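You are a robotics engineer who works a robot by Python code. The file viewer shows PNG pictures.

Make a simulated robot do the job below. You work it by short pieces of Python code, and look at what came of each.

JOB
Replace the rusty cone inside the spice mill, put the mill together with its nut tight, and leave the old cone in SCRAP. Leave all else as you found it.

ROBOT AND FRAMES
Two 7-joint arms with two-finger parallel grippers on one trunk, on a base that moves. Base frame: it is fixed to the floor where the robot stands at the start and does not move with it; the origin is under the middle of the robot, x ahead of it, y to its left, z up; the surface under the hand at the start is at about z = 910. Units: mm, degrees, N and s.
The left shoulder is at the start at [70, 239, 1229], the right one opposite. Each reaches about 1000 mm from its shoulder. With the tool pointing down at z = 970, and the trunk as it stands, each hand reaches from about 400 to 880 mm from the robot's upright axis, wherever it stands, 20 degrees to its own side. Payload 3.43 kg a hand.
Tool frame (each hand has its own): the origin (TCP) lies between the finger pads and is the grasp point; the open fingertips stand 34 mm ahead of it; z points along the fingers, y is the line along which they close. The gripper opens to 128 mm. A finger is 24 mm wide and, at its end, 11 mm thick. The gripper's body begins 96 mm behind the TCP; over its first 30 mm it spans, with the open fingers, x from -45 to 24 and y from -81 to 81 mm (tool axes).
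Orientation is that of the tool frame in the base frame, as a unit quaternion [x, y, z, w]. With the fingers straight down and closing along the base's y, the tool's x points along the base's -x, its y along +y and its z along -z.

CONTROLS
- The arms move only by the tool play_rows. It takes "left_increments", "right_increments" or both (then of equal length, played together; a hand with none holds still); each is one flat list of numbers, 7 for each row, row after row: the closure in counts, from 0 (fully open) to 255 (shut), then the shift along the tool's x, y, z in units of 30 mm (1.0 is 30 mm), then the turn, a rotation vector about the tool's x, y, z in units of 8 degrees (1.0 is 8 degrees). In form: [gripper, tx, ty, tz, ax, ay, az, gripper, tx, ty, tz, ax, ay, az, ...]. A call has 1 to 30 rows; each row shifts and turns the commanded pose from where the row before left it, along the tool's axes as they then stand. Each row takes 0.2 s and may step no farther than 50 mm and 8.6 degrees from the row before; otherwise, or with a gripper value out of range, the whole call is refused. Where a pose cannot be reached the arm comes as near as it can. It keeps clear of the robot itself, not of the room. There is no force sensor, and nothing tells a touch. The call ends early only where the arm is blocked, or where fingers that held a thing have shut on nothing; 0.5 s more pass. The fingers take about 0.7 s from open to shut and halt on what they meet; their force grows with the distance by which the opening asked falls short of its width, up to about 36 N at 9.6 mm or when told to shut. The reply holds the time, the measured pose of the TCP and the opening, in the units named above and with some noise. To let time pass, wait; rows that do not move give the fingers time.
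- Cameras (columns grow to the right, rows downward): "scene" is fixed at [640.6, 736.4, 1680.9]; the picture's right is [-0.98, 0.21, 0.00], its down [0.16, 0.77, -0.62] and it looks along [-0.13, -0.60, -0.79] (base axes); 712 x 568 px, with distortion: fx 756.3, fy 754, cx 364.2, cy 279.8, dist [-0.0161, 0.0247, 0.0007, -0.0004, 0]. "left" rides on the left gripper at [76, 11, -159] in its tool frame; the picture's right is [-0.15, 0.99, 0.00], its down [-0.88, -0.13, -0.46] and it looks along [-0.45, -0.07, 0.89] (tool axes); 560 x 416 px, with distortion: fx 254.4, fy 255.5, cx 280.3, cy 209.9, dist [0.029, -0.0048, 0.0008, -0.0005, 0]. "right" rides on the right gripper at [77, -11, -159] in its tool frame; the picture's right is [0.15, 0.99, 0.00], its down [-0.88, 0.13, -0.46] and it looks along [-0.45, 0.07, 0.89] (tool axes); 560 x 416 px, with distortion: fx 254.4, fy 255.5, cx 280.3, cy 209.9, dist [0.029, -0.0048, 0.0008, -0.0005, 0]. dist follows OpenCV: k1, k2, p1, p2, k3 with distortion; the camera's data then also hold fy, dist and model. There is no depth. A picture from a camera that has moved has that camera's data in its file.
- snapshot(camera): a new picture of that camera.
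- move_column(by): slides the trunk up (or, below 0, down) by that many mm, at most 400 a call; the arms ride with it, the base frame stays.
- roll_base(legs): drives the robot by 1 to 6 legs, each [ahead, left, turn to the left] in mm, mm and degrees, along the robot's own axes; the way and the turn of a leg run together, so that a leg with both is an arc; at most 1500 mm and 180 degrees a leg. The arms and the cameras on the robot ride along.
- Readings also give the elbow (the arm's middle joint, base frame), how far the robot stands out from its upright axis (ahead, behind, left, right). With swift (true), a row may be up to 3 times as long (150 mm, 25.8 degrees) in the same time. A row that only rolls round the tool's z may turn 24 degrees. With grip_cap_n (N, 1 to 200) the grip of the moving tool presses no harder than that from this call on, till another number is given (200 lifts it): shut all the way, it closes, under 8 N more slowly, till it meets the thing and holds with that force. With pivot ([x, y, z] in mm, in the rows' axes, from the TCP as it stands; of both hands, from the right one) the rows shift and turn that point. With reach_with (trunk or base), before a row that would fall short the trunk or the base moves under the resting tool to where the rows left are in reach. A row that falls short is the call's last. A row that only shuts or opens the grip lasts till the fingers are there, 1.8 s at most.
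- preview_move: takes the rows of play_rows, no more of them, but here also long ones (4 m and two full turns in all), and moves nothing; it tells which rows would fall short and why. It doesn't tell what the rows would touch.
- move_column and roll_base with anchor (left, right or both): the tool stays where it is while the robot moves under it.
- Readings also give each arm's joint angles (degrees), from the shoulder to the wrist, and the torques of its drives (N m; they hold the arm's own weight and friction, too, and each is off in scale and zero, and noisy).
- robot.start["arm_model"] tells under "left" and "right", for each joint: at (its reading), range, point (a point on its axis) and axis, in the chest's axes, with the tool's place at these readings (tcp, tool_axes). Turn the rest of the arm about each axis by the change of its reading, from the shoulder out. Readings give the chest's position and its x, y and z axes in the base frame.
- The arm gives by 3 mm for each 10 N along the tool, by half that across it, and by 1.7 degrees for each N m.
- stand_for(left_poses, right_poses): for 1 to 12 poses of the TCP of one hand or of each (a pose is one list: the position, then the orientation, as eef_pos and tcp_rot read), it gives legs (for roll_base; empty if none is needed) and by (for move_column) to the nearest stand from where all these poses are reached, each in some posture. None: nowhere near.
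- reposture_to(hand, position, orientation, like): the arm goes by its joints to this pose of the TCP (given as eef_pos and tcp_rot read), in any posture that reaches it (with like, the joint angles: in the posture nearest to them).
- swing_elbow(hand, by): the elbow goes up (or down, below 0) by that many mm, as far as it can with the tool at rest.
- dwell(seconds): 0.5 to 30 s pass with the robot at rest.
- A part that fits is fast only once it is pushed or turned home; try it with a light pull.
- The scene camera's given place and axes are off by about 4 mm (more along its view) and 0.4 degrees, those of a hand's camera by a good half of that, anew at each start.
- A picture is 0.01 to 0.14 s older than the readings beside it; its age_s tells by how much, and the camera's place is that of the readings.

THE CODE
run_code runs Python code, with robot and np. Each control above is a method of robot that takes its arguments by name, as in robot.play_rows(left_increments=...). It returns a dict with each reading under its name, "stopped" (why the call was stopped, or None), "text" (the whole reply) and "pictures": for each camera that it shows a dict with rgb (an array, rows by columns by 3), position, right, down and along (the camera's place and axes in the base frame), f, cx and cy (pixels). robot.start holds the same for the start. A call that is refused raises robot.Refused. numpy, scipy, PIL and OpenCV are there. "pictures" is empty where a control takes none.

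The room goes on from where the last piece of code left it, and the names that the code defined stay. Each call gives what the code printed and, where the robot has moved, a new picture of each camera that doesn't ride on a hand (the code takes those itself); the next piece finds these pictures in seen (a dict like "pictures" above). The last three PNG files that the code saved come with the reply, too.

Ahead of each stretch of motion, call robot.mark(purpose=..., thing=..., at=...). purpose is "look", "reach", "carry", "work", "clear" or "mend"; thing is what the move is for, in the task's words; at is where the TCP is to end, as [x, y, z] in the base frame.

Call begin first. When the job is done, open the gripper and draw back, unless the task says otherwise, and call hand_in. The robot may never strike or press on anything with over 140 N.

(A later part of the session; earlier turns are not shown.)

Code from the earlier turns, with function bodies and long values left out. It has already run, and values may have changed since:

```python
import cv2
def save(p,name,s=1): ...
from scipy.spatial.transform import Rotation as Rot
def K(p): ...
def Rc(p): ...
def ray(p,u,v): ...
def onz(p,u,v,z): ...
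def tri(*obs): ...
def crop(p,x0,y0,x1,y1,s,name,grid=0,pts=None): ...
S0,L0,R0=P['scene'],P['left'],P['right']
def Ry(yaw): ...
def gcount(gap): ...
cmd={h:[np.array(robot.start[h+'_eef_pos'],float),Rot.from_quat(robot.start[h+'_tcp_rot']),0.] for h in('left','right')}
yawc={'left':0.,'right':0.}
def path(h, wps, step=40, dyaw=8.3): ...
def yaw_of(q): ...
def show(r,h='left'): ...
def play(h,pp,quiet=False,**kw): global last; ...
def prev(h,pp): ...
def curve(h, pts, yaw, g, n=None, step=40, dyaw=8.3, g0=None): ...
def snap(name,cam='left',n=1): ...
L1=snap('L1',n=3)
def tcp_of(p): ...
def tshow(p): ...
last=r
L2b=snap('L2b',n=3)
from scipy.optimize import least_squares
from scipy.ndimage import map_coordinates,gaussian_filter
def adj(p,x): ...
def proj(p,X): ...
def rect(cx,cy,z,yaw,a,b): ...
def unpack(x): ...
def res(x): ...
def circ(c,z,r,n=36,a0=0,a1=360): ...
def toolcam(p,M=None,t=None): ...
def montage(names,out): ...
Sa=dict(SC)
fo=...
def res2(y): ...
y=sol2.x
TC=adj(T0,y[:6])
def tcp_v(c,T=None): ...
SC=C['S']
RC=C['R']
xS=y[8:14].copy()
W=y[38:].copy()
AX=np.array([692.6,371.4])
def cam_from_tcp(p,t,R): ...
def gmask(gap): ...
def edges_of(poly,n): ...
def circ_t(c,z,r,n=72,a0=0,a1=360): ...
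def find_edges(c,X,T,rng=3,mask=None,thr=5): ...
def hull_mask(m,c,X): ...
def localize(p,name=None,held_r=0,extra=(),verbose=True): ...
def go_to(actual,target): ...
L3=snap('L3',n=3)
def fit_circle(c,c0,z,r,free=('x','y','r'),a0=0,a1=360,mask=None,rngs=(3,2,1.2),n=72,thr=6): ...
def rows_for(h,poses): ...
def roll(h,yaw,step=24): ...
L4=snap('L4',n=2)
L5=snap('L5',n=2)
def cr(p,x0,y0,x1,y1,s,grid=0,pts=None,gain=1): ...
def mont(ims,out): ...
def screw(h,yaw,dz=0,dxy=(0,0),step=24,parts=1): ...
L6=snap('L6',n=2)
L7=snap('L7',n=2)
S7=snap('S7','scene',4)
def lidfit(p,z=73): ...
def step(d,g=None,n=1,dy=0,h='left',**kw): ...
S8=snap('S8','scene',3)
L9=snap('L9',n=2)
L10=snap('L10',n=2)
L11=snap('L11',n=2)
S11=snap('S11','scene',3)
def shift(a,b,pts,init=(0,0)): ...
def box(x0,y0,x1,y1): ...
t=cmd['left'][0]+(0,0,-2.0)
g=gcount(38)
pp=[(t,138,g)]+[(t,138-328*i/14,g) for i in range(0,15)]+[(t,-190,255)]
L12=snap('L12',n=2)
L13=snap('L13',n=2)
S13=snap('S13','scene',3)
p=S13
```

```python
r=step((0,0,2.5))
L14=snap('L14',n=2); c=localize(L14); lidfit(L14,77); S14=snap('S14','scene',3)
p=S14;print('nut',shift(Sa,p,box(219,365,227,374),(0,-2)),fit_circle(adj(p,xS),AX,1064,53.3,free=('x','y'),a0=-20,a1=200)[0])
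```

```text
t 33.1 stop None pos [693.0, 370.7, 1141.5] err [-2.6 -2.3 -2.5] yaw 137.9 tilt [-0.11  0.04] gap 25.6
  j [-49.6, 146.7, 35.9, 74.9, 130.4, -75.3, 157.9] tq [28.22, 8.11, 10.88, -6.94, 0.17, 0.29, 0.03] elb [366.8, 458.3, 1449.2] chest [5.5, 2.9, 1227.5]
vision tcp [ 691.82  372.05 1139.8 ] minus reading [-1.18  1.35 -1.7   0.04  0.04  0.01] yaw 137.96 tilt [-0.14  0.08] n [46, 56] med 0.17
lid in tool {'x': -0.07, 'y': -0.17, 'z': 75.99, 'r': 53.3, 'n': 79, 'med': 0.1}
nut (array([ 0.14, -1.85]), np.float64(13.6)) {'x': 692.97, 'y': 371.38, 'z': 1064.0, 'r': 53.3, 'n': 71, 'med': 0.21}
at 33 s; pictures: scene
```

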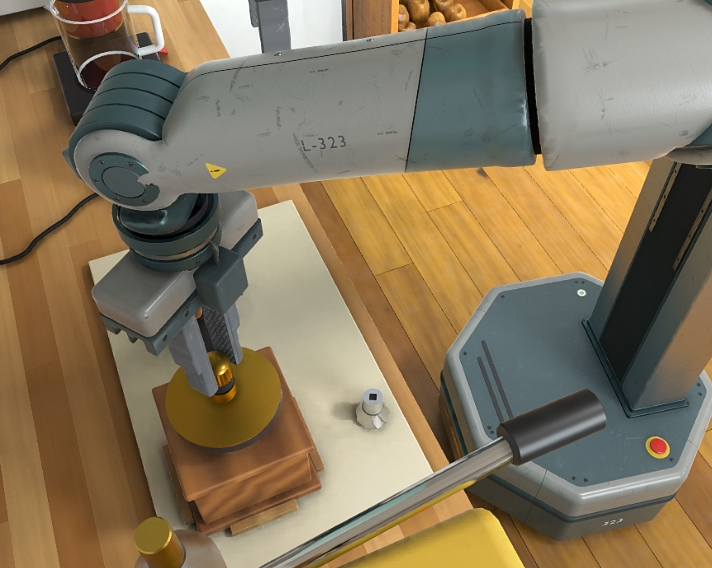

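```python
def dwell(s=0.5):
    global last
    last=robot.dwell(seconds=s); show(last)
dwell()
L14=snap('L14',n=2); c=localize(L14); lidfit(L14,77); S14=snap('S14','scene',3)
p=S14;print('nut',shift(Sa,p,box(219,365,227,374),(0,-2)),fit_circle(adj(p,xS),AX,1064,53.3,free=('x','y'),a0=-20,a1=200)[0])
```

```text
t 33.6 stop None pos [693.3, 370.5, 1141.6] err [-2.3 -2.5 -2.4] yaw 137.9 tilt [-0.25 -0.02] gap 25.6
  j [-49.6, 146.7, 35.9, 74.9, 130.4, -75.3, 158.0] tq [29.83, 8.22, 12.63, -8.1, 0.17, 0.28, -0.03] elb [366.8, 458.3, 1449.2] chest [6.5, 3.2, 1227.9]
vision tcp [ 692.26  372.12 1139.92] minus reading [-1.04  1.62 -1.68  0.07 -0.03  0.02] yaw 137.97 tilt [-0.23  0.04] n [46, 56] med 0.11
lid in tool {'x': -0.09, 'y': -0.2, 'z': 75.95, 'r': 53.3, 'n': 78, 'med': 0.09}
nut (array([-0.3 , -1.87]), np.float64(14.9)) {'x': 693.19, 'y': 371.21, 'z': 1064.0, 'r': 53.3, 'n': 71, 'med': 0.22}
at 34 s; pictures: scene
```

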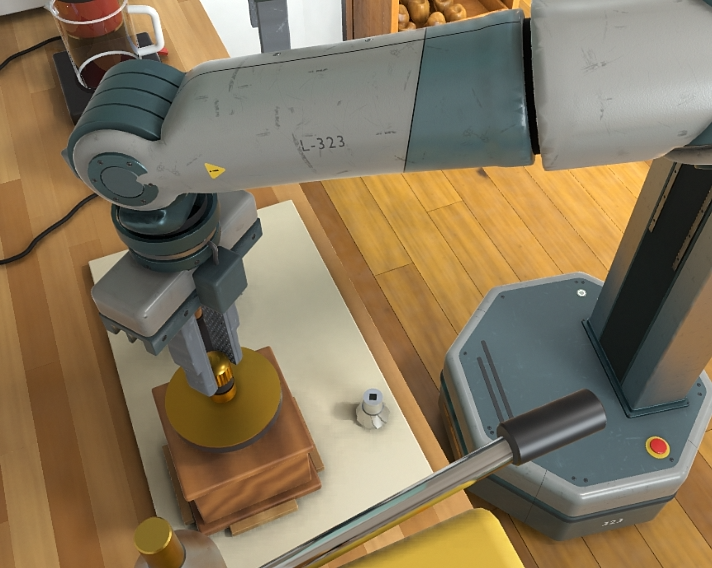

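```python
def nutrise(init=-2):
    p=snap('S','scene',3); s=shift(Sa,p,box(219,365,227,374),(0,init)); v=fit_circle(adj(p,xS),AX,1064,53.3,free=('x','y'),a0=-20,a1=200)[0]
    print('nut',s,v,'rise %.1f'%(-(s[0][1]-(v['y']-371.06)*.96)/.58)); return p
def unscrew_turn(z,lift=4.5):
    t=cmd['left'][0].copy(); t[2]=z; g=gcount(38)
    pp=[(t,138,255),(t,138,g)]+[(t,138-328*i/14,g) for i in range(1,15)]+[(t,-190,255)]
    r=play('left',pp); lidfit(snap('La',n=2),z-1063)
    pp=screw('left',114,dz=1.5,parts=1,step=23); q=pp[-1][0]
    pp+=[(q+(0,0,(lift-1.5)*min(i,2)/2),114+8*i,255) for i in(1,2,3)]
    r=play('left',pp); p=snap('Lb',n=2); c=localize(p); lidfit(p,c['tcp'][2]-1064); return p
L15=unscrew_turn(1139.0); S15=nutrise(-3)
mont([cr(S14,190,340,250,410,13,5),cr(S15,190,340,250,410,13,5)],'a.png')
```

```text
t 37.9 stop None pos [693.7, 370.9, 1140.2] err [-1.9 -2.1  1.2] yaw 169.9 tilt [-0.23  0.02] gap 25.7
  j [-65.7, 137.3, 70.4, 74.8, 107.5, -92.2, -160.6] tq [23.39, 5.23, 11.0, -3.83, -0.19, 0.03, 0.1] elb [379.1, 508.6, 1359.6] chest [5.1, 1.4, 1228.5]
lid in tool {'x': 0.11, 'y': 0.05, 'z': 75.23, 'r': 53.3, 'n': 82, 'med': 0.1}
t 41.9 stop None pos [694.4, 371.1, 1141.6] err [-1.2 -1.9 -1.9] yaw 137.7 tilt [-0.13  0.3 ] gap 25.6
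  j [-49.8, 146.6, 36.4, 75.1, 129.7, -75.5, 158.3] tq [29.41, 8.35, 13.09, -7.98, 0.25, 0.12, -0.01] elb [367.4, 460.4, 1447.8] chest [7.1, 2.1, 1229.3]
vision tcp [ 692.15  371.77 1139.83] minus reading [-2.25  0.67 -1.77  0.05  0.04  0.06] yaw 137.75 tilt [-0.17  0.35] n [46, 52] med 0.2
lid in tool {'x': -0.03, 'y': -0.17, 'z': 75.76, 'r': 53.3, 'n': 78, 'med': 0.1}
nut (array([-0.59, -3.18]), np.float64(14.3)) {'x': 693.32, 'y': 370.55, 'z': 1064.0, 'r': 53.3, 'n': 71, 'med': 0.19} rise 4.6
at 42 s; pictures: scene, a.png
```

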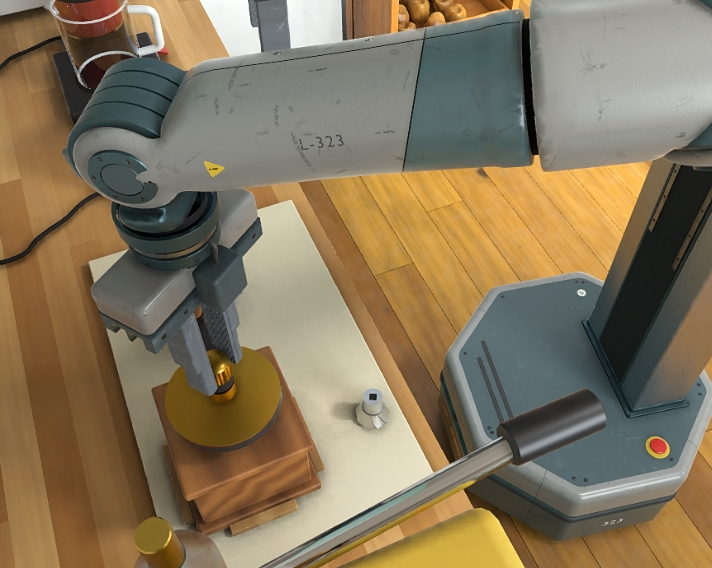

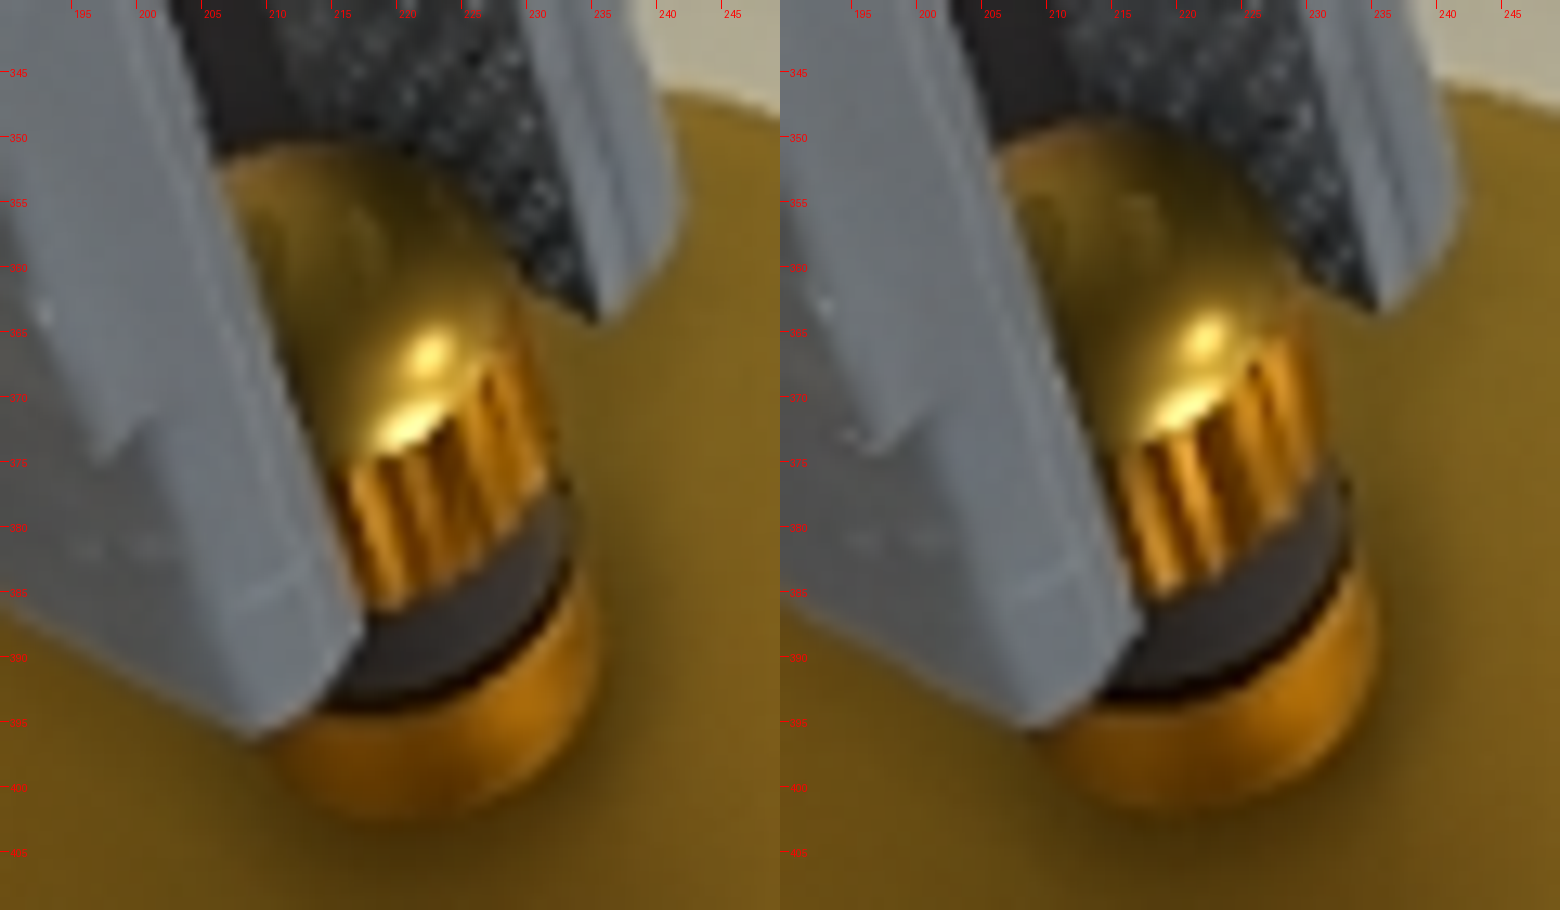

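```python
L16=unscrew_turn(1139.7); S16=nutrise(-4)
mont([cr(S15,190,340,250,410,13,5),cr(S16,190,340,250,410,13,5)],'a.png')
```

```text
t 46.2 stop None pos [693.2, 372.0, 1141.1] err [-2.4 -1.   1.4] yaw 170.0 tilt [-0.34  0.03] gap 26.2
  j [-65.8, 137.2, 71.0, 74.9, 107.3, -92.7, -160.3] tq [25.46, 6.66, 12.08, -2.4, 0.5, 0.15, 0.0] elb [380.1, 508.5, 1356.4] chest [5.8, 3.1, 1228.1]
lid in tool {'x': 0.74, 'y': 0.19, 'z': 75.97, 'r': 53.3, 'n': 81, 'med': 0.1}
t 50.2 stop None pos [693.3, 371.2, 1146.3] err [-2.3 -1.8  2.1] yaw 138.1 tilt [-0.13  0.3 ] gap 26.2
  j [-49.7, 146.4, 36.9, 74.8, 129.5, -76.1, 158.5] tq [23.83, 6.91, 9.71, -5.94, 0.14, -0.01, -0.03] elb [366.3, 457.9, 1444.8] chest [5.8, 2.6, 1227.7]
vision tcp [ 691.69  371.81 1143.99] minus reading [-1.61  0.61 -2.31  0.01  0.   -0.02] yaw 138.03 tilt [-0.14  0.31] n [45, 58] med 0.2
lid in tool {'x': 0.4, 'y': -0.33, 'z': 80.09, 'r': 53.3, 'n': 80, 'med': 0.1}
nut (array([-1.2 , -5.72]), np.float64(12.1)) {'x': 693.15, 'y': 370.75, 'z': 1064.0, 'r': 53.3, 'n': 70, 'med': 0.19} rise 9.3
at 50 s; pictures: scene, a.png
```

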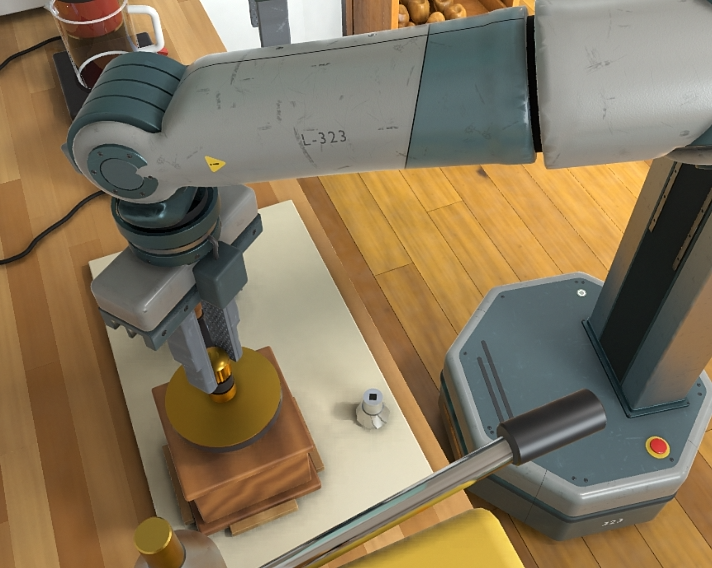

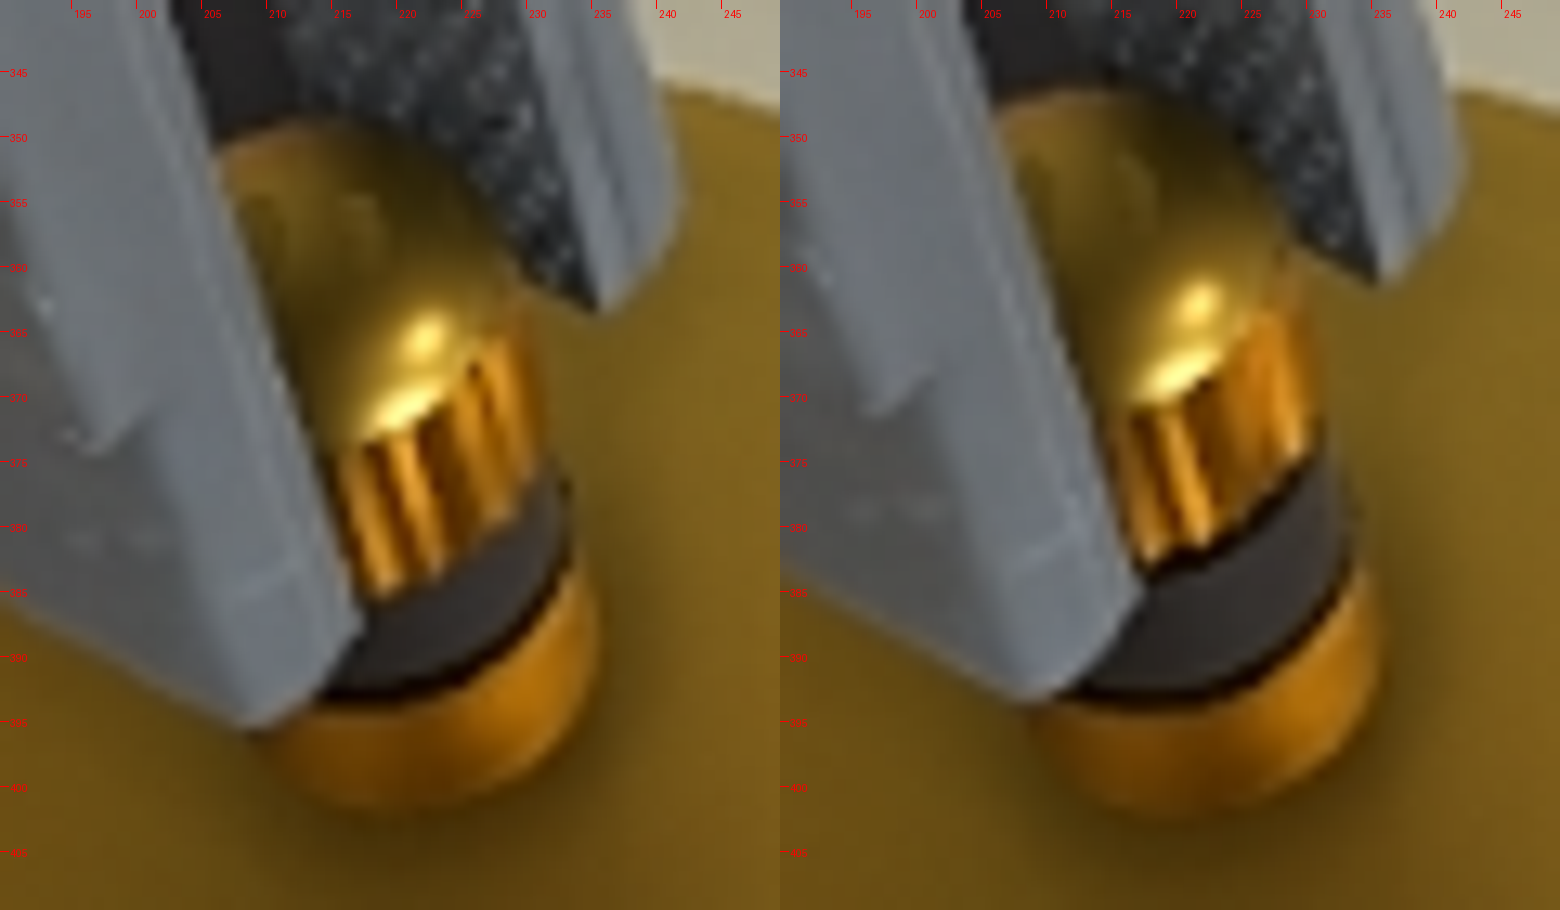

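```python
NUT_CMD=cmd['left'][0].copy()
save(L16,'a.png',2); save(L6,'b.png',2); save(snap('R16','right'),'c.png',2)
```

```text
at 50 s; pictures: a.png, b.png, c.png
```

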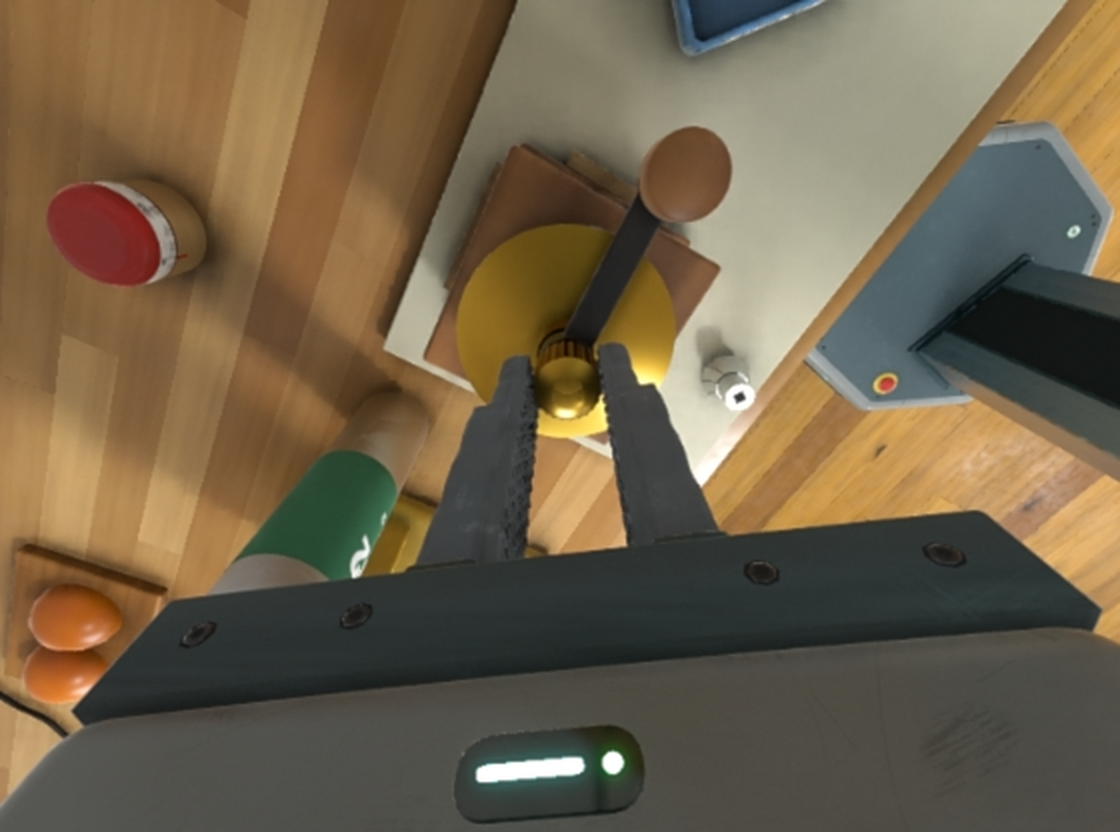

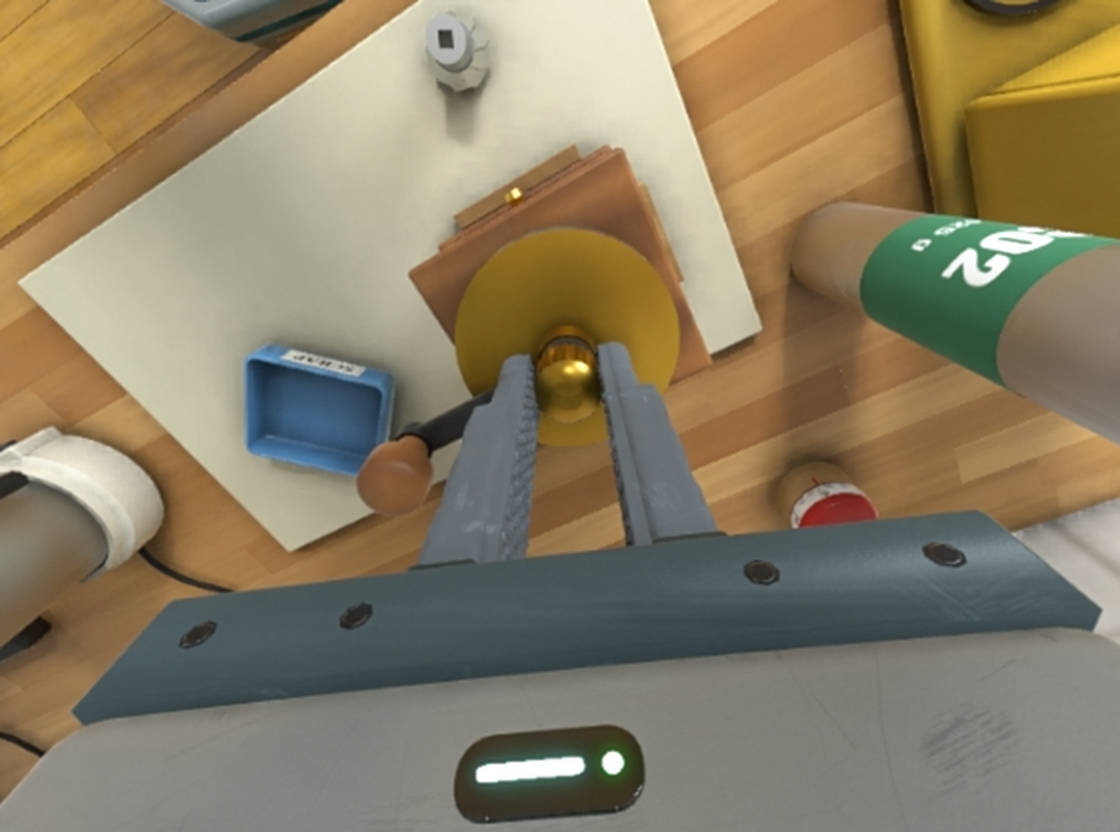

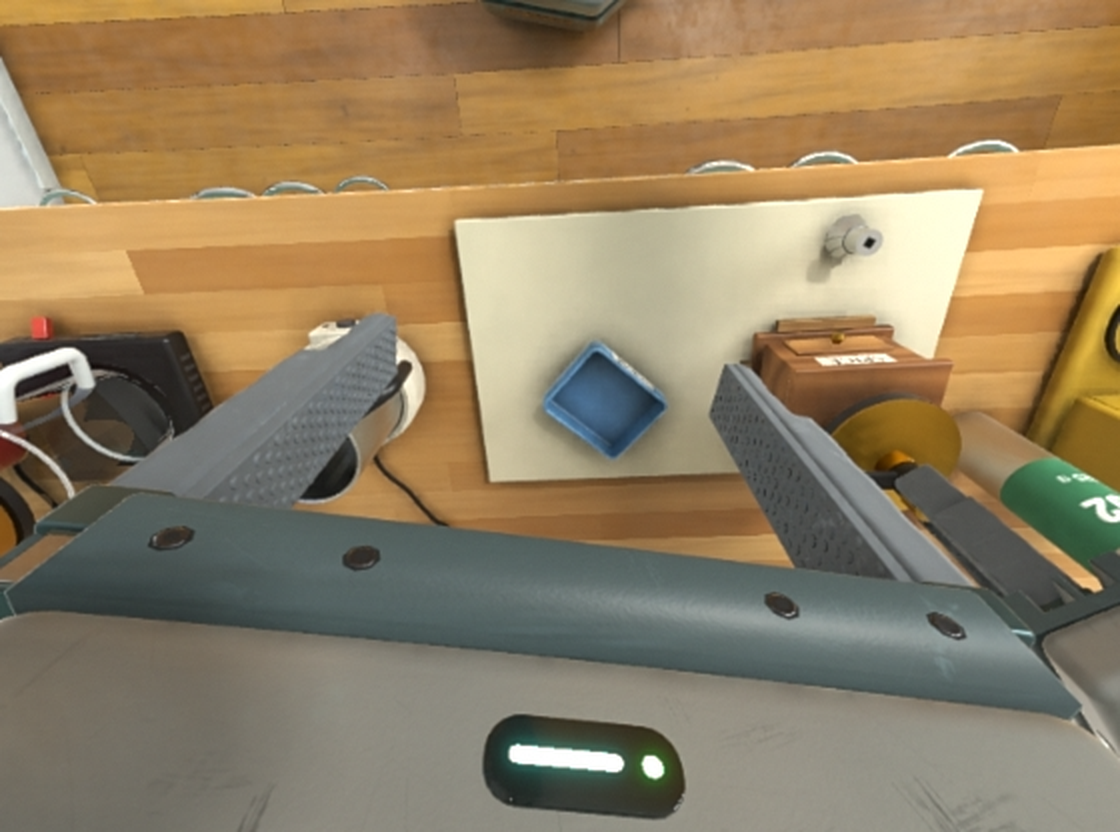

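```python
HP=[L0,L1,L2b,L3,L5,L6,L7,L9,L13,L16]
cs=[localize(p,verbose=False) for p in HP]
CONE=np.array([545.8,348.7,964.7])
def geom(w):
    return [edges_of(rect(*w[:6]),40),edges_of(rect(*w[6:11],w[10]),20),circ_t(w[6:8],w[11],w[12],72),circ_t(w[13:15],w[15],w[16],24)]
w0=np.r_[W[:11],1064,53.3,CONE,10.5]
def collect(c,w,gap,rng,scene=False):
    m=np.zeros(c['rgb'].shape[:2],np.uint8) if scene else gmask(gap)
    if scene: cv2.fillPoly(m,[np.array([(120,510),(230,520),(260,560),(500,425),(620,380),(620,568),(120,568)],np.int32)],1)
    hull_mask(m,c,np.r_[circ(AX,1090,14),circ((710,296),1090,14)]); hull_mask(m,c,np.r_[circ((710,296),1090,14),circ((710,296),1145,19)])
    m1=m.copy(); hull_mask(m1,c,np.r_[circ(AX,1066,56),circ(AX,1050,56)])
    m2=m1.copy(); hull_mask(m2,c,np.r_[rect(*W[6:10],134,134),rect(W[6],W[7],925,W[9],150,150)])
    D=[]
    for i,((X,T),mm) in enumerate(zip(geom(w),(m2,m1,m,m2))):
        ok,e,n=find_edges(c,X,T,rng,mm,8)
        out=np.c_[T[:,1],-T[:,0]]; v=c['position']-X; facing=(out*v[:,:2]).sum(1)/v[:,2]
        if i<3: ok&=facing<0.1
        D.append((ok,e,n))
    return D
Y=np.r_[np.zeros(6),0.6,-.3,w0,np.zeros(6),np.concatenate([np.r_[c['tcp']-p['read'][0],(c['R']*Rot.from_quat(p['read'][1]).inv()).as_rotvec(degrees=True)] for c,p in zip(cs,HP)])]
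def unp(Y):
    T=adj(TC,Y[:6]); w=Y[8:25]; cc=[adj(Sb,Y[25:31])]
    for i,p in enumerate(HP):
        x=Y[31+6*i:37+6*i]; R=Rot.from_rotvec(x[3:],degrees=True)*Rot.from_quat(p['read'][1]); q=dict(p)
        q['position']=p['read'][0]+x[:3]+R.apply(T['position']); q['right'],q['down'],q['along']=Rc(T)@R.as_matrix().T; cc.append(q)
    return T,w,cc
Sb=dict(SC); Sb['rgb']=Sa['rgb']
for rng in(2.5,1.3):
    T,w,cc=unp(Y); DD=[collect(c,w,0 if i==0 else c['read'][2],rng,i==0) for i,c in enumerate(cc)]
    def f(Y):
        T,w,cc=unp(Y); G=geom(w); r=[]
        for c,D in zip(cc,DD):
            X=np.concatenate([g[0][d[0]] for g,d in zip(G,D)]); e=np.concatenate([d[1][d[0]] for d in D]); n=np.concatenate([d[2][d[0]] for d in D])
            d=((proj(c,X)-e)*n).sum(1)/.3; r.append(np.sign(d)*np.sqrt(np.log1p(d*d))*.6)
        r+=[(proj(T,[sx*(12+Y[7]),sy*(g/2+Y[6]),34])[0]-(u,v))/0.5 for g,sy,sx,u,v in fo]
        r+=[(Y[:6]+y[:6])/np.array([2.3,2.3,2.3,.23,.23,.23]),Y[6:8]/0.5,(Y[25:31]+xS)/np.array([4,4,4,.4,.4,.4]),(Y[31:].reshape(-1,6)/np.array([1,1,.6,.06,.06,.06])).ravel()]
        return np.concatenate(r)
    o=least_squares(f,Y,max_nfev=15); Y=o.x
print(Y[:8].round(2)); print(Y[8:25].round(2)); print(Y[25:].reshape(-1,6).round(2))
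print('kettle',onz(SC,163,175,935).round(),tri((SC,140,94),(RC,162,235)),'handle',tri((SC,196,164),(RC,202,184)))
print('knob',tri((cc[0],189,292),(cc[2],347.5,241),(cc[3],366.5,157),(cc[6],197,238.5),(cc[10],342.5,86.5)))
```

```text
[-0.37 -0.3   1.13 -0.06 -0.02 -0.04  0.37 -0.38]
[ 675.94  251.18  922.75   11.1   280.34  460.4   693.08  371.68 1017.73   11.41  126.42 1065.94   52.95  545.98  349.01  963.63   10.7 ]
[[-0.47 -0.98  0.67  0.11 -0.12 -0.1 ]
 [ 0.14 -0.08  0.1  -0.01 -0.01  0.  ]
 [ 0.   -0.09  0.31  0.07 -0.03  0.  ]
 [ 0.64  1.17  0.32 -0.   -0.02  0.08]
 [ 0.27 -0.43 -0.29  0.02  0.    0.03]
 [-0.17 -0.59 -0.2   0.06  0.04 -0.02]
 [ 0.2  -0.23 -0.66 -0.06 -0.03 -0.01]
 [-0.22 -0.07  0.87 -0.    0.   -0.01]
 [-0.43 -0.93  0.16 -0.04 -0.03  0.04]
 [ 0.2   1.04  0.02  0.03  0.06 -0.03]
 [-0.47  0.07 -0.58 -0.03 -0.01 -0.06]]
kettle [752. -76. 935.] (array([ 749.6,  -57.2, 1089.7]), [0.3, 0.3]) handle (array([701. , -25.3, 992.2]), [0.9, 0.9])
knob (array([ 709. ,  291.5, 1119.2]), [1.8, 0.8, 1.6, 0.9, 2.0])
at 50 s; pictures: none, as the robot has not moved
```

```python
T,w,cc=unp(Y); TC=T; SC=cc[0]; CC=cc; W=w.copy(); AX=w[6:8].copy(); MAT=rect(*W[:6]); PLATE=rect(*W[6:11],W[10]); ZM=W[2]; CONE=w[13:16].copy()
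def scn(n=3):
    p=snap('S','scene',n); q=dict(SC); q['rgb']=p['rgb']; return q
def zfront(v,r=13,c=None):
    c=AX if c is None else np.array(c); dv=SC['position'][:2]-c; dv/=np.linalg.norm(dv)
    zs=np.arange(900,1200.); return np.interp(-v,-proj(SC,np.c_[np.tile(c+r*dv,(len(zs),1)),zs])[:,1],zs).round(1)
print('nut top edge',zfront(376.8),'nut bottom',zfront(387.3),'hub bottom',zfront(393.7),'boss bottom',zfront(402))
c=localize(L16)
def lidfit(p,z=73):
    T=dict(TC); T['rgb']=p['rgb']; v=fit_circle(T,(0,0),z,52.95,free=('x','y','z'),mask=gmask(p['read'][2]),n=144,rngs=(4,2,1.2))[0]; print('lid in tool',v); return v
lidfit(L16,80)
def play2(pl,pr,**kw):
    global last
    a={h:[(p,Ry(y),g) for p,y,g in pp] for h,pp in(('left',pl),('right',pr))}
    r=robot.play_rows(**{h+'_increments':rows_for(h,a[h]) for h in a},**kw)
    for h,pp in(('left',pl),('right',pr)): cmd[h]=[np.array(a[h][-1][0],float),a[h][-1][1],a[h][-1][2]]; yawc[h]=pp[-1][1]; show(r,h)
    last=r
    if r['stopped']: print(r['text'])
    return r
def chain(h,*segs):
    # each seg: function () -> list of poses, planned from the end of the one before
    keep=([cmd[h][0].copy(),cmd[h][1],cmd[h][2]],yawc[h]); out=[]
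    for s in segs:
        out+=s(); cmd[h]=[out[-1][0].copy(),Ry(out[-1][1]),out[-1][2]]; yawc[h]=out[-1][1]
    cmd[h],yawc[h]=keep; return out
OFF=np.array([2.5,1.5,-1.5])
p=cmd['left'][0].copy()
pl=chain('left',lambda:path('left',[(p+(0,0,8),136,255,8),(p+(0,0,24),130,255,16)]),lambda:curve('left',[p+(0,0,50),(610,365,1195),(585,280,1150)],105,255,step=30))
pr=curve('right',[(570,0,1275),(520,-160,1275)],0,0,n=len(pl)); print(len(pl)); prev('right',pr); prev('left',pl)
robot.mark(purpose='carry',thing='nut',at=[582,150,961])
r=play2(pl,pr)
L17=snap('L17',n=3); c17=localize(L17,held_r=15); S17=scn()
save(L17,'a.png',2); mont([cr(S17,170,270,260,420,8,10)],'b.png')
```

```text
nut top edge 1116.0 nut bottom 1098.0 hub bottom 1086.7 boss bottom 1071.5
vision tcp [ 693.01  371.16 1145.73] minus reading [-0.29 -0.04 -0.57 -0.02  0.02 -0.08] yaw 137.98 tilt [-0.15  0.28] n [46, 59] med 0.11
lid in tool {'x': 0.42, 'y': -0.26, 'z': 79.67, 'r': 52.95, 'n': 80, 'med': 0.1}
8
every row is in reach
every row is in reach
t 53.2 stop None pos [584.4, 276.1, 1153.9] err [-0.6 -3.9  3.9] yaw 105.1 tilt [-0.18  0.14] gap 26.2
  j [-43.6, 141.5, 45.8, 102.2, 122.6, -74.2, 150.0] tq [21.0, 6.54, 10.51, -4.83, 0.09, 0.01, 0.04] elb [324.4, 487.2, 1469.3] chest [4.5, 0.3, 1228.6]
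t 53.2 stop None pos [519.7, -164.4, 1276.4] err [-0.3 -4.4  1.4] yaw -0.0 tilt [0.11 0.11] gap 127.8
  j [121.2, 35.8, -87.8, 103.1, -60.4, 103.2, -108.7] tq [16.64, -4.55, 11.68, -3.3, 0.21, -0.01, 0.01] elb [381.2, -465.8, 1423.9] chest [4.5, 0.3, 1228.6]
vision tcp [ 584.17  275.36 1153.79] minus reading [-0.23 -0.74 -0.11 -0.03  0.02 -0.05] yaw 105.06 tilt [-0.21  0.11] n [9, 45] med 0.1
at 53 s; pictures: scene, a.png, b.png
```

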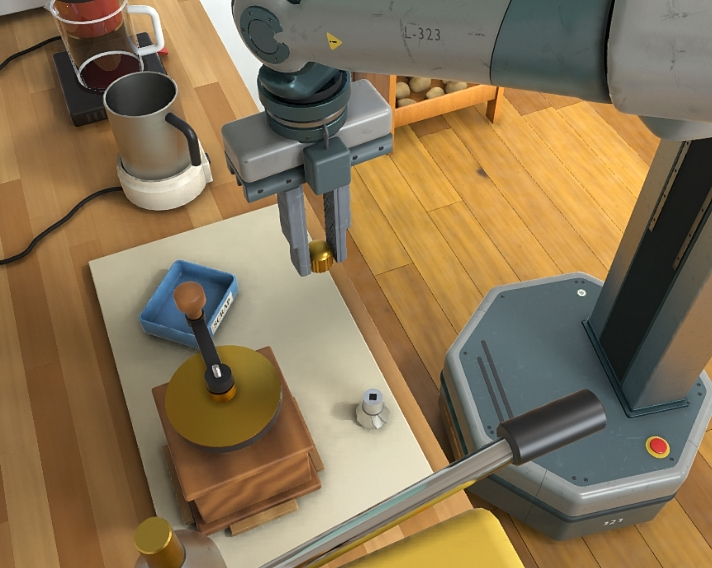

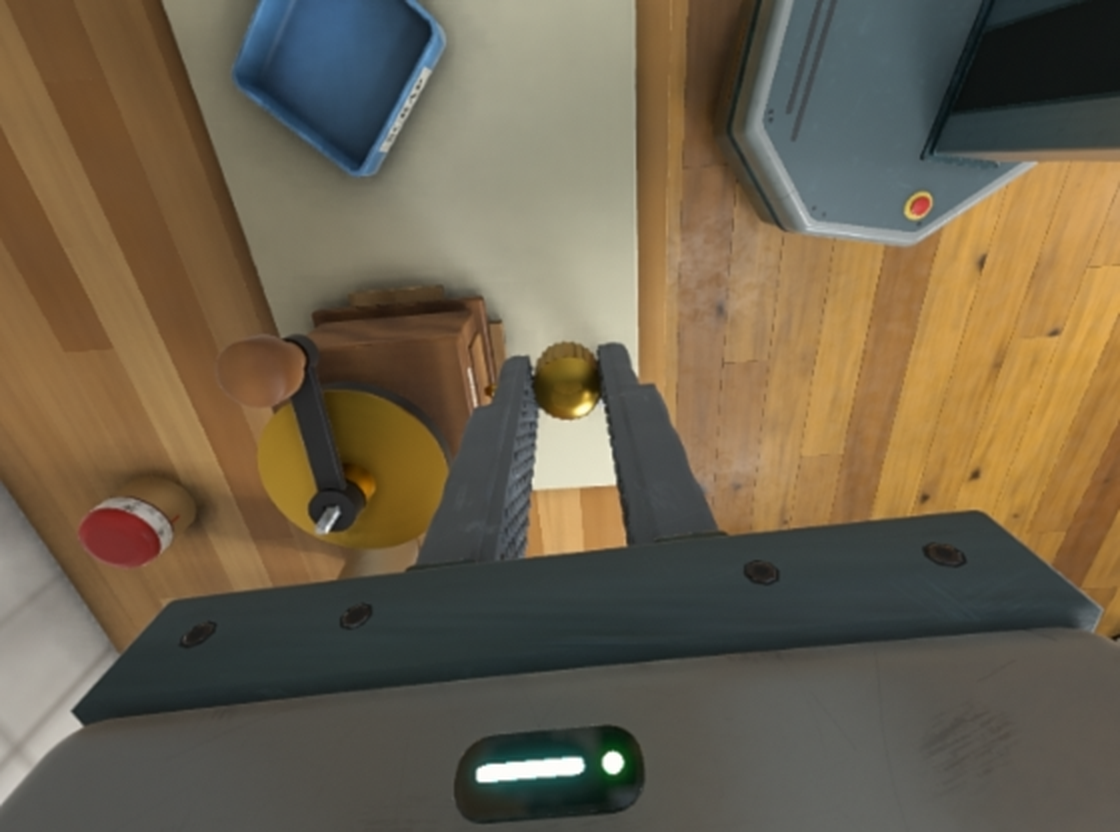

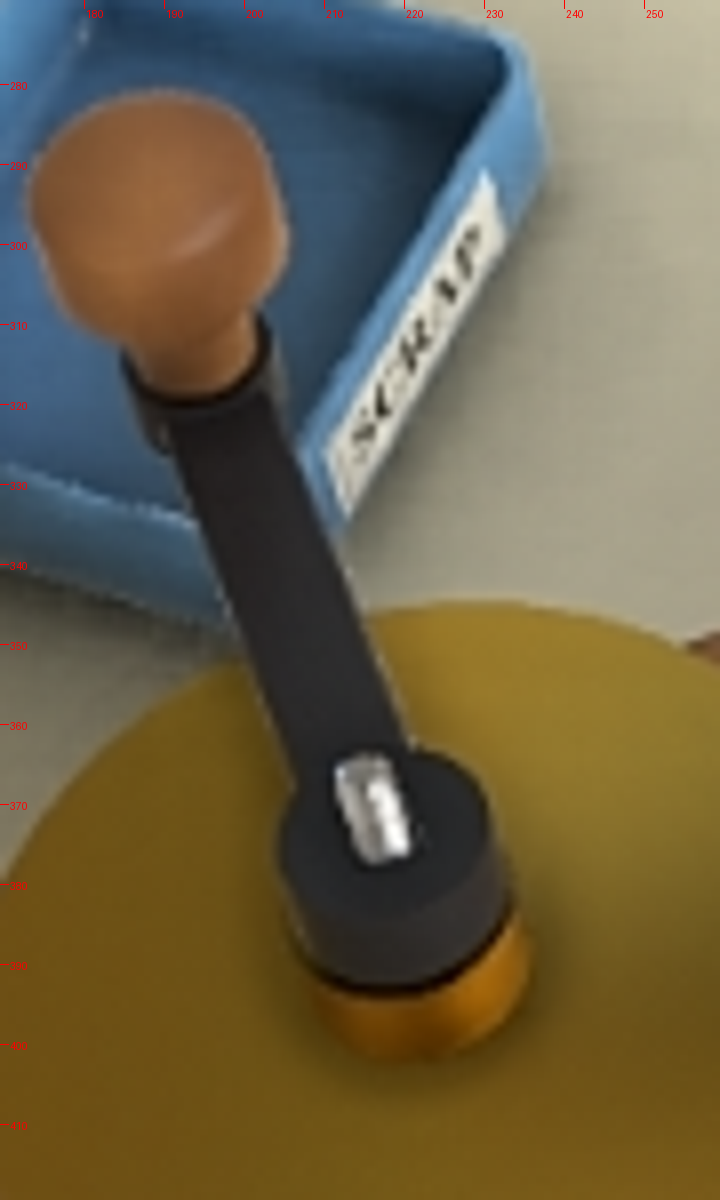

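```python
NP=np.array([584,152.])
pl=chain('left',lambda:curve('left',[(580,200,1110),(*NP,1060),(*NP,980)],98,255,step=36),lambda:path('left',[((*NP,966),98,255,14),((*NP,960),98,255,6)]))
r=play('left',pl)
L18=snap('L18',n=3); c18=localize(L18,held_r=15); S18=scn()
u=proj(SC,[*NP,935])[0]
mont([cr(L18,230,140,340,240,7,10),cr(S18,u[0]-40,u[1]-40,u[0]+40,u[1]+30,10,10)],'b.png')
```

```text
t 55.6 stop None pos [579.1, 162.8, 1048.9] err [-4.9 10.8 88.9] yaw 99.8 tilt [0.07 0.09] gap 26.2
  j [-66.2, 146.5, 65.3, 107.0, 106.0, -74.2, 166.9] tq [22.95, 1.5, 11.85, -3.82, 0.14, -0.08, -0.06] elb [418.7, 449.5, 1367.6] chest [4.8, -0.2, 1229.1]
vision tcp [ 578.78  162.21 1048.  ] minus reading [-0.32 -0.59 -0.9  -0.07  0.06  0.02] yaw 99.84 tilt [0.02 0.02] n [0, 49] med 0.08
at 56 s; pictures: scene, b.png
```

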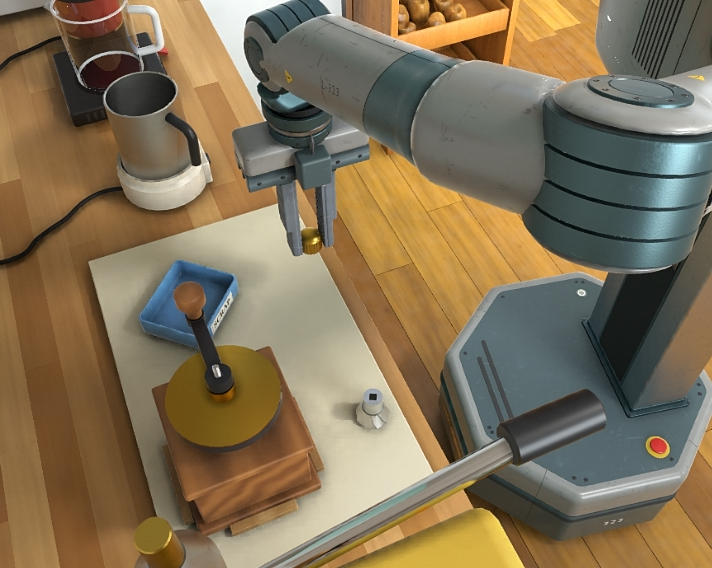

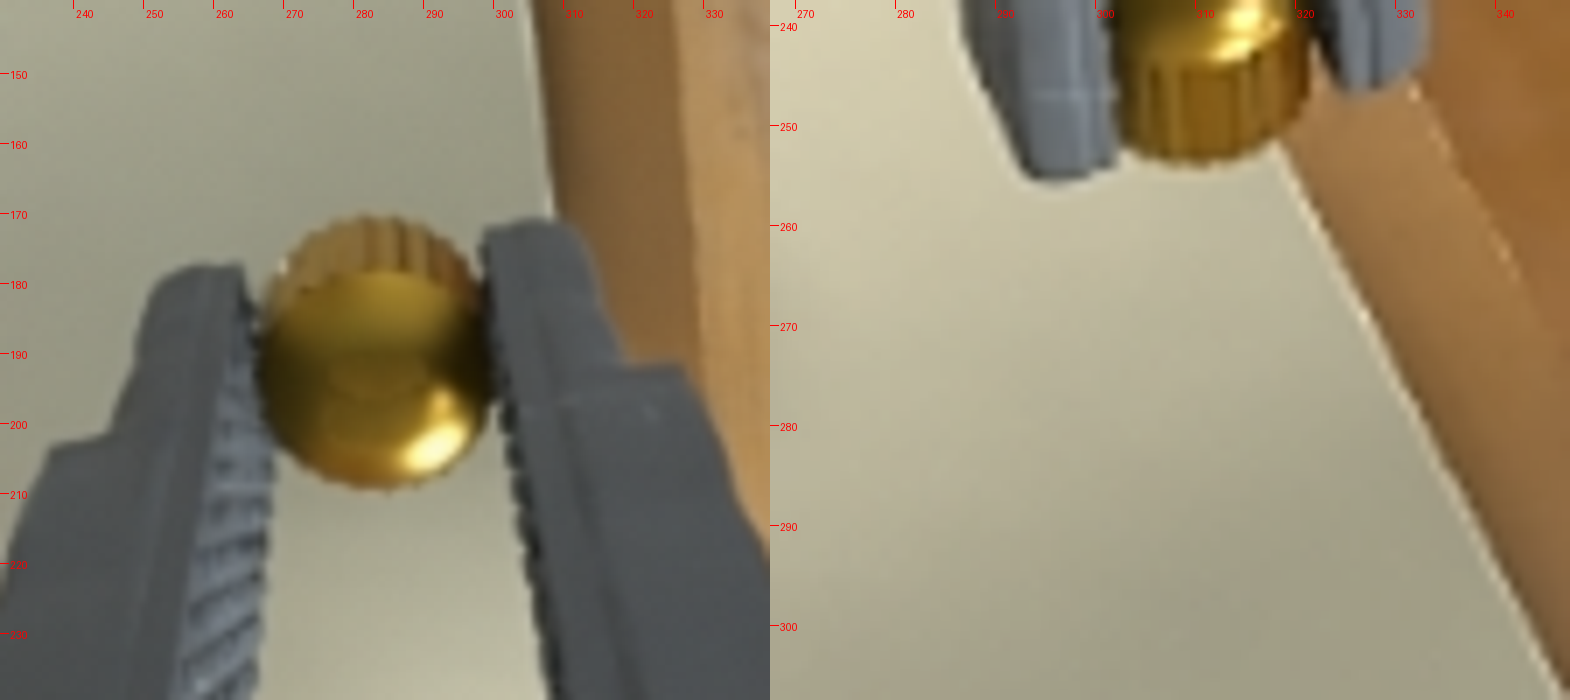

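```python
print(last['text']); print([(p.round(1),round(y_,1)) for p,y_,g in pl])
AM=robot.start['arm_model']['left']
def fk(q):
    Rm=np.eye(3); t=np.zeros(3); pts=[]
    for i in range(7):
        p=np.array(AM['point'][i]); a=np.array(AM['axis'][i]); pts.append(Rm@p+t)
        Q=Rot.from_rotvec(a/np.linalg.norm(a)*np.radians(q[i]-AM['at'][i])).as_matrix()
        t=t+Rm@(p-Q@p); Rm=Rm@Q
    return Rm@np.array(AM['tcp'])+t,Rm@np.array(AM['tool_axes']).T,np.array(pts)
q=last['left_joint angles']; t,Rm,pts_=fk(q); print(t+last['chest position'],pts_[3]+last['chest position'])
RG=np.array(AM['range'])
def ik_family(pos,yaw,chest,q0):
    out=[]
    for j3 in range(-30,111,15):
        def f(x):
            q=np.r_[x[:2],j3,x[2:]]; t,Rm,_=fk(q); return np.r_[t+chest-pos,200*(Rot.from_matrix(Rm)*Ry(yaw).inv()).as_rotvec()]
        o=least_squares(f,np.r_[q0[:2],q0[3:6],yaw+40]); q=np.r_[o.x[:2],j3,o.x[2:]]
        if o.cost<1: out.append((np.minimum(q-RG[:,0],RG[:,1]-q)[:6].min().round(1),q.round(),(fk(q)[2][3]+chest).round()))
    return sorted(out,key=lambda a:-a[0])
keys={'nutpark':((584,152,960),80),'crankpark':((612,98,958),80),'lidpark':((600,228,968),80),'tray':((730,160,985),60),'cone':((546,349,980),80),'milltop':((693,371,1210),103),'millcone':((693,371,1060),103)}
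for ch in ((4,1,1229),(4,1,1130),(4,1,1060),(4,-150,1229),(4,-150,1140),(4,-250,1229)):
    print(ch)
    for k,(p,y_) in keys.items():
        o=ik_family(np.array(p),y_,np.array(ch),np.array(q)); print('  ',k,o[0] if o else None)
```

```text
clock: 55.6
left_eef_pos: [579.1, 162.8, 1048.9]
left_tcp_rot: [0.765, -0.644, 0.0, -0.001]
left_finger_gap: 26.2
left_joint angles: [-66.2, 146.5, 65.3, 107.0, 106.0, -74.2, 166.9]
left_joint torques: [22.95, 1.5, 11.85, -3.82, 0.14, -0.08, -0.06]
left_elbow: [418.7, 449.5, 1367.6]
left hand out of reach, approached as far as the arm can: row 6 (row 6: joint 1, 2 at its end (1 is at the shoulder); short by 33.0 mm and 1.0 degrees)
right_eef_pos: [519.4, -164.6, 1276.3]
right_tcp_rot: [0.0, 1.0, 0.001, 0.001]
right_finger_gap: 127.8
right_joint angles: [121.2, 35.8, -87.8, 103.2, -60.4, 103.1, -108.6]
right_joint torques: [15.51, -5.22, 10.39, -3.1, 0.08, 0.07, 0.02]
right_elbow: [383.3, -463.3, 1421.3]
left joints allow a turn about the tool's z of: [330.0, 0.0]
trunk travel left (down, up): [-709.0, 231.0]
robot x, y, heading: [3.1, 0.7, 0.0]
stands out: [648.0, 299.0, 531.0, 533.0]
chest position: [4.8, -0.2, 1229.1]
chest axes: [[1.0, 0.0, -0.0042], [0.0, 1.0, 0.0], [0.0042, 0.0, 1.0]]
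[(array([ 583.5,  251.7, 1134.6]), 104.0), (array([ 582.7,  224.8, 1116.8]), 103.0), (array([ 582.5,  200.3, 1095.8]), 102.0), (array([ 582.8,  179.4, 1071.2]), 101.0), (array([ 583.3,  163.9, 1043. ]), 100.0), (array([ 583.8,  154.8, 1012.1]), 99.0), (array([584., 152., 980.]), 98.0), (array([584., 152., 966.]), 98.0), (array([584., 152., 960.]), 98.0)]
[ 576.02767993  160.52172898 1051.76401906] [ 417.28581363  448.04981279 1370.18798233]
(4, 1, 1229)
   nutpark (np.float64(-7.2), array([-73., 150.,  60., 105., 100., -66., 149.]), array([ 442.,  429., 1328.]))
   crankpark (np.float64(-11.0), array([-74., 158.,  60.,  97., 103., -65., 148.]), array([ 466.,  372., 1328.]))
   lidpark (np.float64(-0.1), array([-64., 147.,  45., 103., 108., -58., 136.]), array([ 413.,  451., 1376.]))
   tray (np.float64(-12.8), array([-76., 160.,  60.,  70., 112., -72., 103.]), array([ 473.,  359., 1315.]))
   cone (np.float64(12.2), array([-51., 135.,  30., 112., 108., -54., 127.]), array([ 332.,  530., 1405.]))
   milltop (np.float64(5.0), array([-57., 142.,  60.,  68., 117., -93., 127.]), array([ 374.,  479., 1414.]))
   millcone (np.float64(5.1), array([-61., 142.,  45.,  77., 119., -72., 128.]), array([ 387.,  484., 1384.]))
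(4, 1, 1130)
   nutpark (np.float64(-2.9), array([-62., 150.,  60., 104., 111., -71., 144.]), array([ 417.,  428., 1297.]))
   crankpark (np.float64(-7.4), array([-73., 154.,  75.,  96., 104., -81., 147.]), array([ 455.,  394., 1239.]))
   lidpark (np.float64(3.8), array([-62., 142.,  60., 102., 109., -75., 136.]), array([ 390.,  481., 1283.]))
   tray (np.float64(-10.7), array([-75., 158.,  75.,  69., 107., -87., 104.]), array([ 466.,  371., 1230.]))
   cone (np.float64(17.6), array([-48., 128.,  45., 110., 110., -73., 126.]), array([ 296.,  560., 1303.]))
   milltop (np.float64(1.1), array([ -57.,  146.,   75.,   55.,  110., -109.,  123.]), array([ 387.,  451., 1327.]))
   millcone (np.float64(6.0), array([-60., 140.,  60.,  72., 115., -88., 129.]), array([ 377.,  491., 1292.]))
(4, 1, 1060)
   nutpark (np.float64(-0.1), array([-65., 147.,  75., 102., 110., -85., 145.]), array([ 414.,  444., 1213.]))
   crankpark (np.float64(-8.1), array([-67., 155.,  75.,  93., 111., -84., 145.]), array([ 441.,  389., 1215.]))
   lidpark (np.float64(4.2), array([-55., 143.,  60.,  99., 116., -79., 132.]), array([ 373.,  474., 1253.]))
   tray (np.float64(-11.4), array([ -77.,  158.,   90.,   64.,   99., -100.,  104.]), array([ 468.,  365., 1158.]))
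   cone (np.float64(17.0), array([-41., 130.,  45., 107., 117., -79., 122.]), array([ 280.,  551., 1268.]))
   milltop (np.float64(-6.0), array([ -59.,  153.,   90.,   38.,   97., -121.,  116.]), array([ 407.,  404., 1269.]))
   millcone (np.float64(4.1), array([-55., 143.,  60.,  66., 118., -95., 126.]), array([ 374.,  473., 1253.]))
(4, -150, 1229)
   nutpark (np.float64(2.4), array([-56., 145.,  30., 106., 113., -49., 127.]), array([ 382.,  321., 1408.]))
   crankpark (np.float64(0.7), array([-65., 145.,  45., 101., 108., -58., 133.]), array([ 411.,  311., 1364.]))
   lidpark (np.float64(9.9), array([-56., 137.,  30.,  99., 114., -54., 115.]), array([ 354.,  366., 1390.]))
   tray (np.float64(-3.7), array([-70., 150.,  45.,  71., 121., -66.,  87.]), array([ 438.,  278., 1343.]))
   cone (np.float64(20.2), array([-43., 127.,  15., 100., 115., -54., 101.]), array([ 273.,  424., 1401.]))
   milltop (np.float64(7.7), array([-54., 139.,  45.,  52., 123., -93., 104.]), array([ 357.,  348., 1413.]))
   millcone (np.float64(7.8), array([-58., 139.,  30.,  63., 130., -72., 105.]), array([ 366.,  357., 1383.]))
(4, -150, 1140)
   nutpark (np.float64(10.2), array([-54., 137.,  45., 105., 112., -67., 127.]), array([ 348.,  363., 1317.]))
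   crankpark (np.float64(1.5), array([-56., 146.,  45., 100., 116., -64., 128.]), array([ 385.,  310., 1329.]))
   lidpark (np.float64(11.9), array([-54., 131.,  45.,  99., 111., -72., 117.]), array([ 322.,  397., 1298.]))
   tray (np.float64(-2.7), array([-69., 147.,  60.,  69., 113., -81.,  89.]), array([ 424.,  297., 1263.]))
   cone (np.float64(26.3), array([-40., 119.,  30.,  99., 111., -74., 104.]), array([ 234.,  452., 1297.]))
   milltop (np.float64(3.3), array([ -60.,  143.,   75.,   35.,  101., -112.,  100.]), array([ 385.,  321., 1316.]))
   millcone (np.float64(9.0), array([-57., 136.,  45.,  58., 121., -86., 107.]), array([ 355.,  365., 1301.]))
(4, -250, 1229)
   nutpark (np.float64(10.3), array([-56., 133.,  30., 101., 110., -55., 115.]), array([ 335.,  290., 1379.]))
   crankpark (np.float64(5.4), array([-58., 142.,  30.,  98., 115., -52., 117.]), array([ 377.,  240., 1392.]))
   lidpark (np.float64(10.5), array([-51., 136.,  15.,  92., 125., -50.,  96.]), array([ 334.,  275., 1407.]))
   tray (np.float64(-1.8), array([-66., 149.,  30.,  65., 134., -62.,  71.]), array([ 423.,  194., 1359.]))
   cone (np.float64(22.2), array([-44., 120.,  15.,  88., 116., -61.,  87.]), array([ 244.,  354., 1369.]))
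   milltop (np.float64(2.9), array([ -63.,  143.,   45.,   22.,  123., -100.,   82.]), array([ 395.,  229., 1371.]))
   millcone (np.float64(3.6), array([-62., 141.,  15.,  44., 148., -74.,  84.]), array([ 385.,  247., 1361.]))
at 56 s; pictures: none, as the robot has not moved
```

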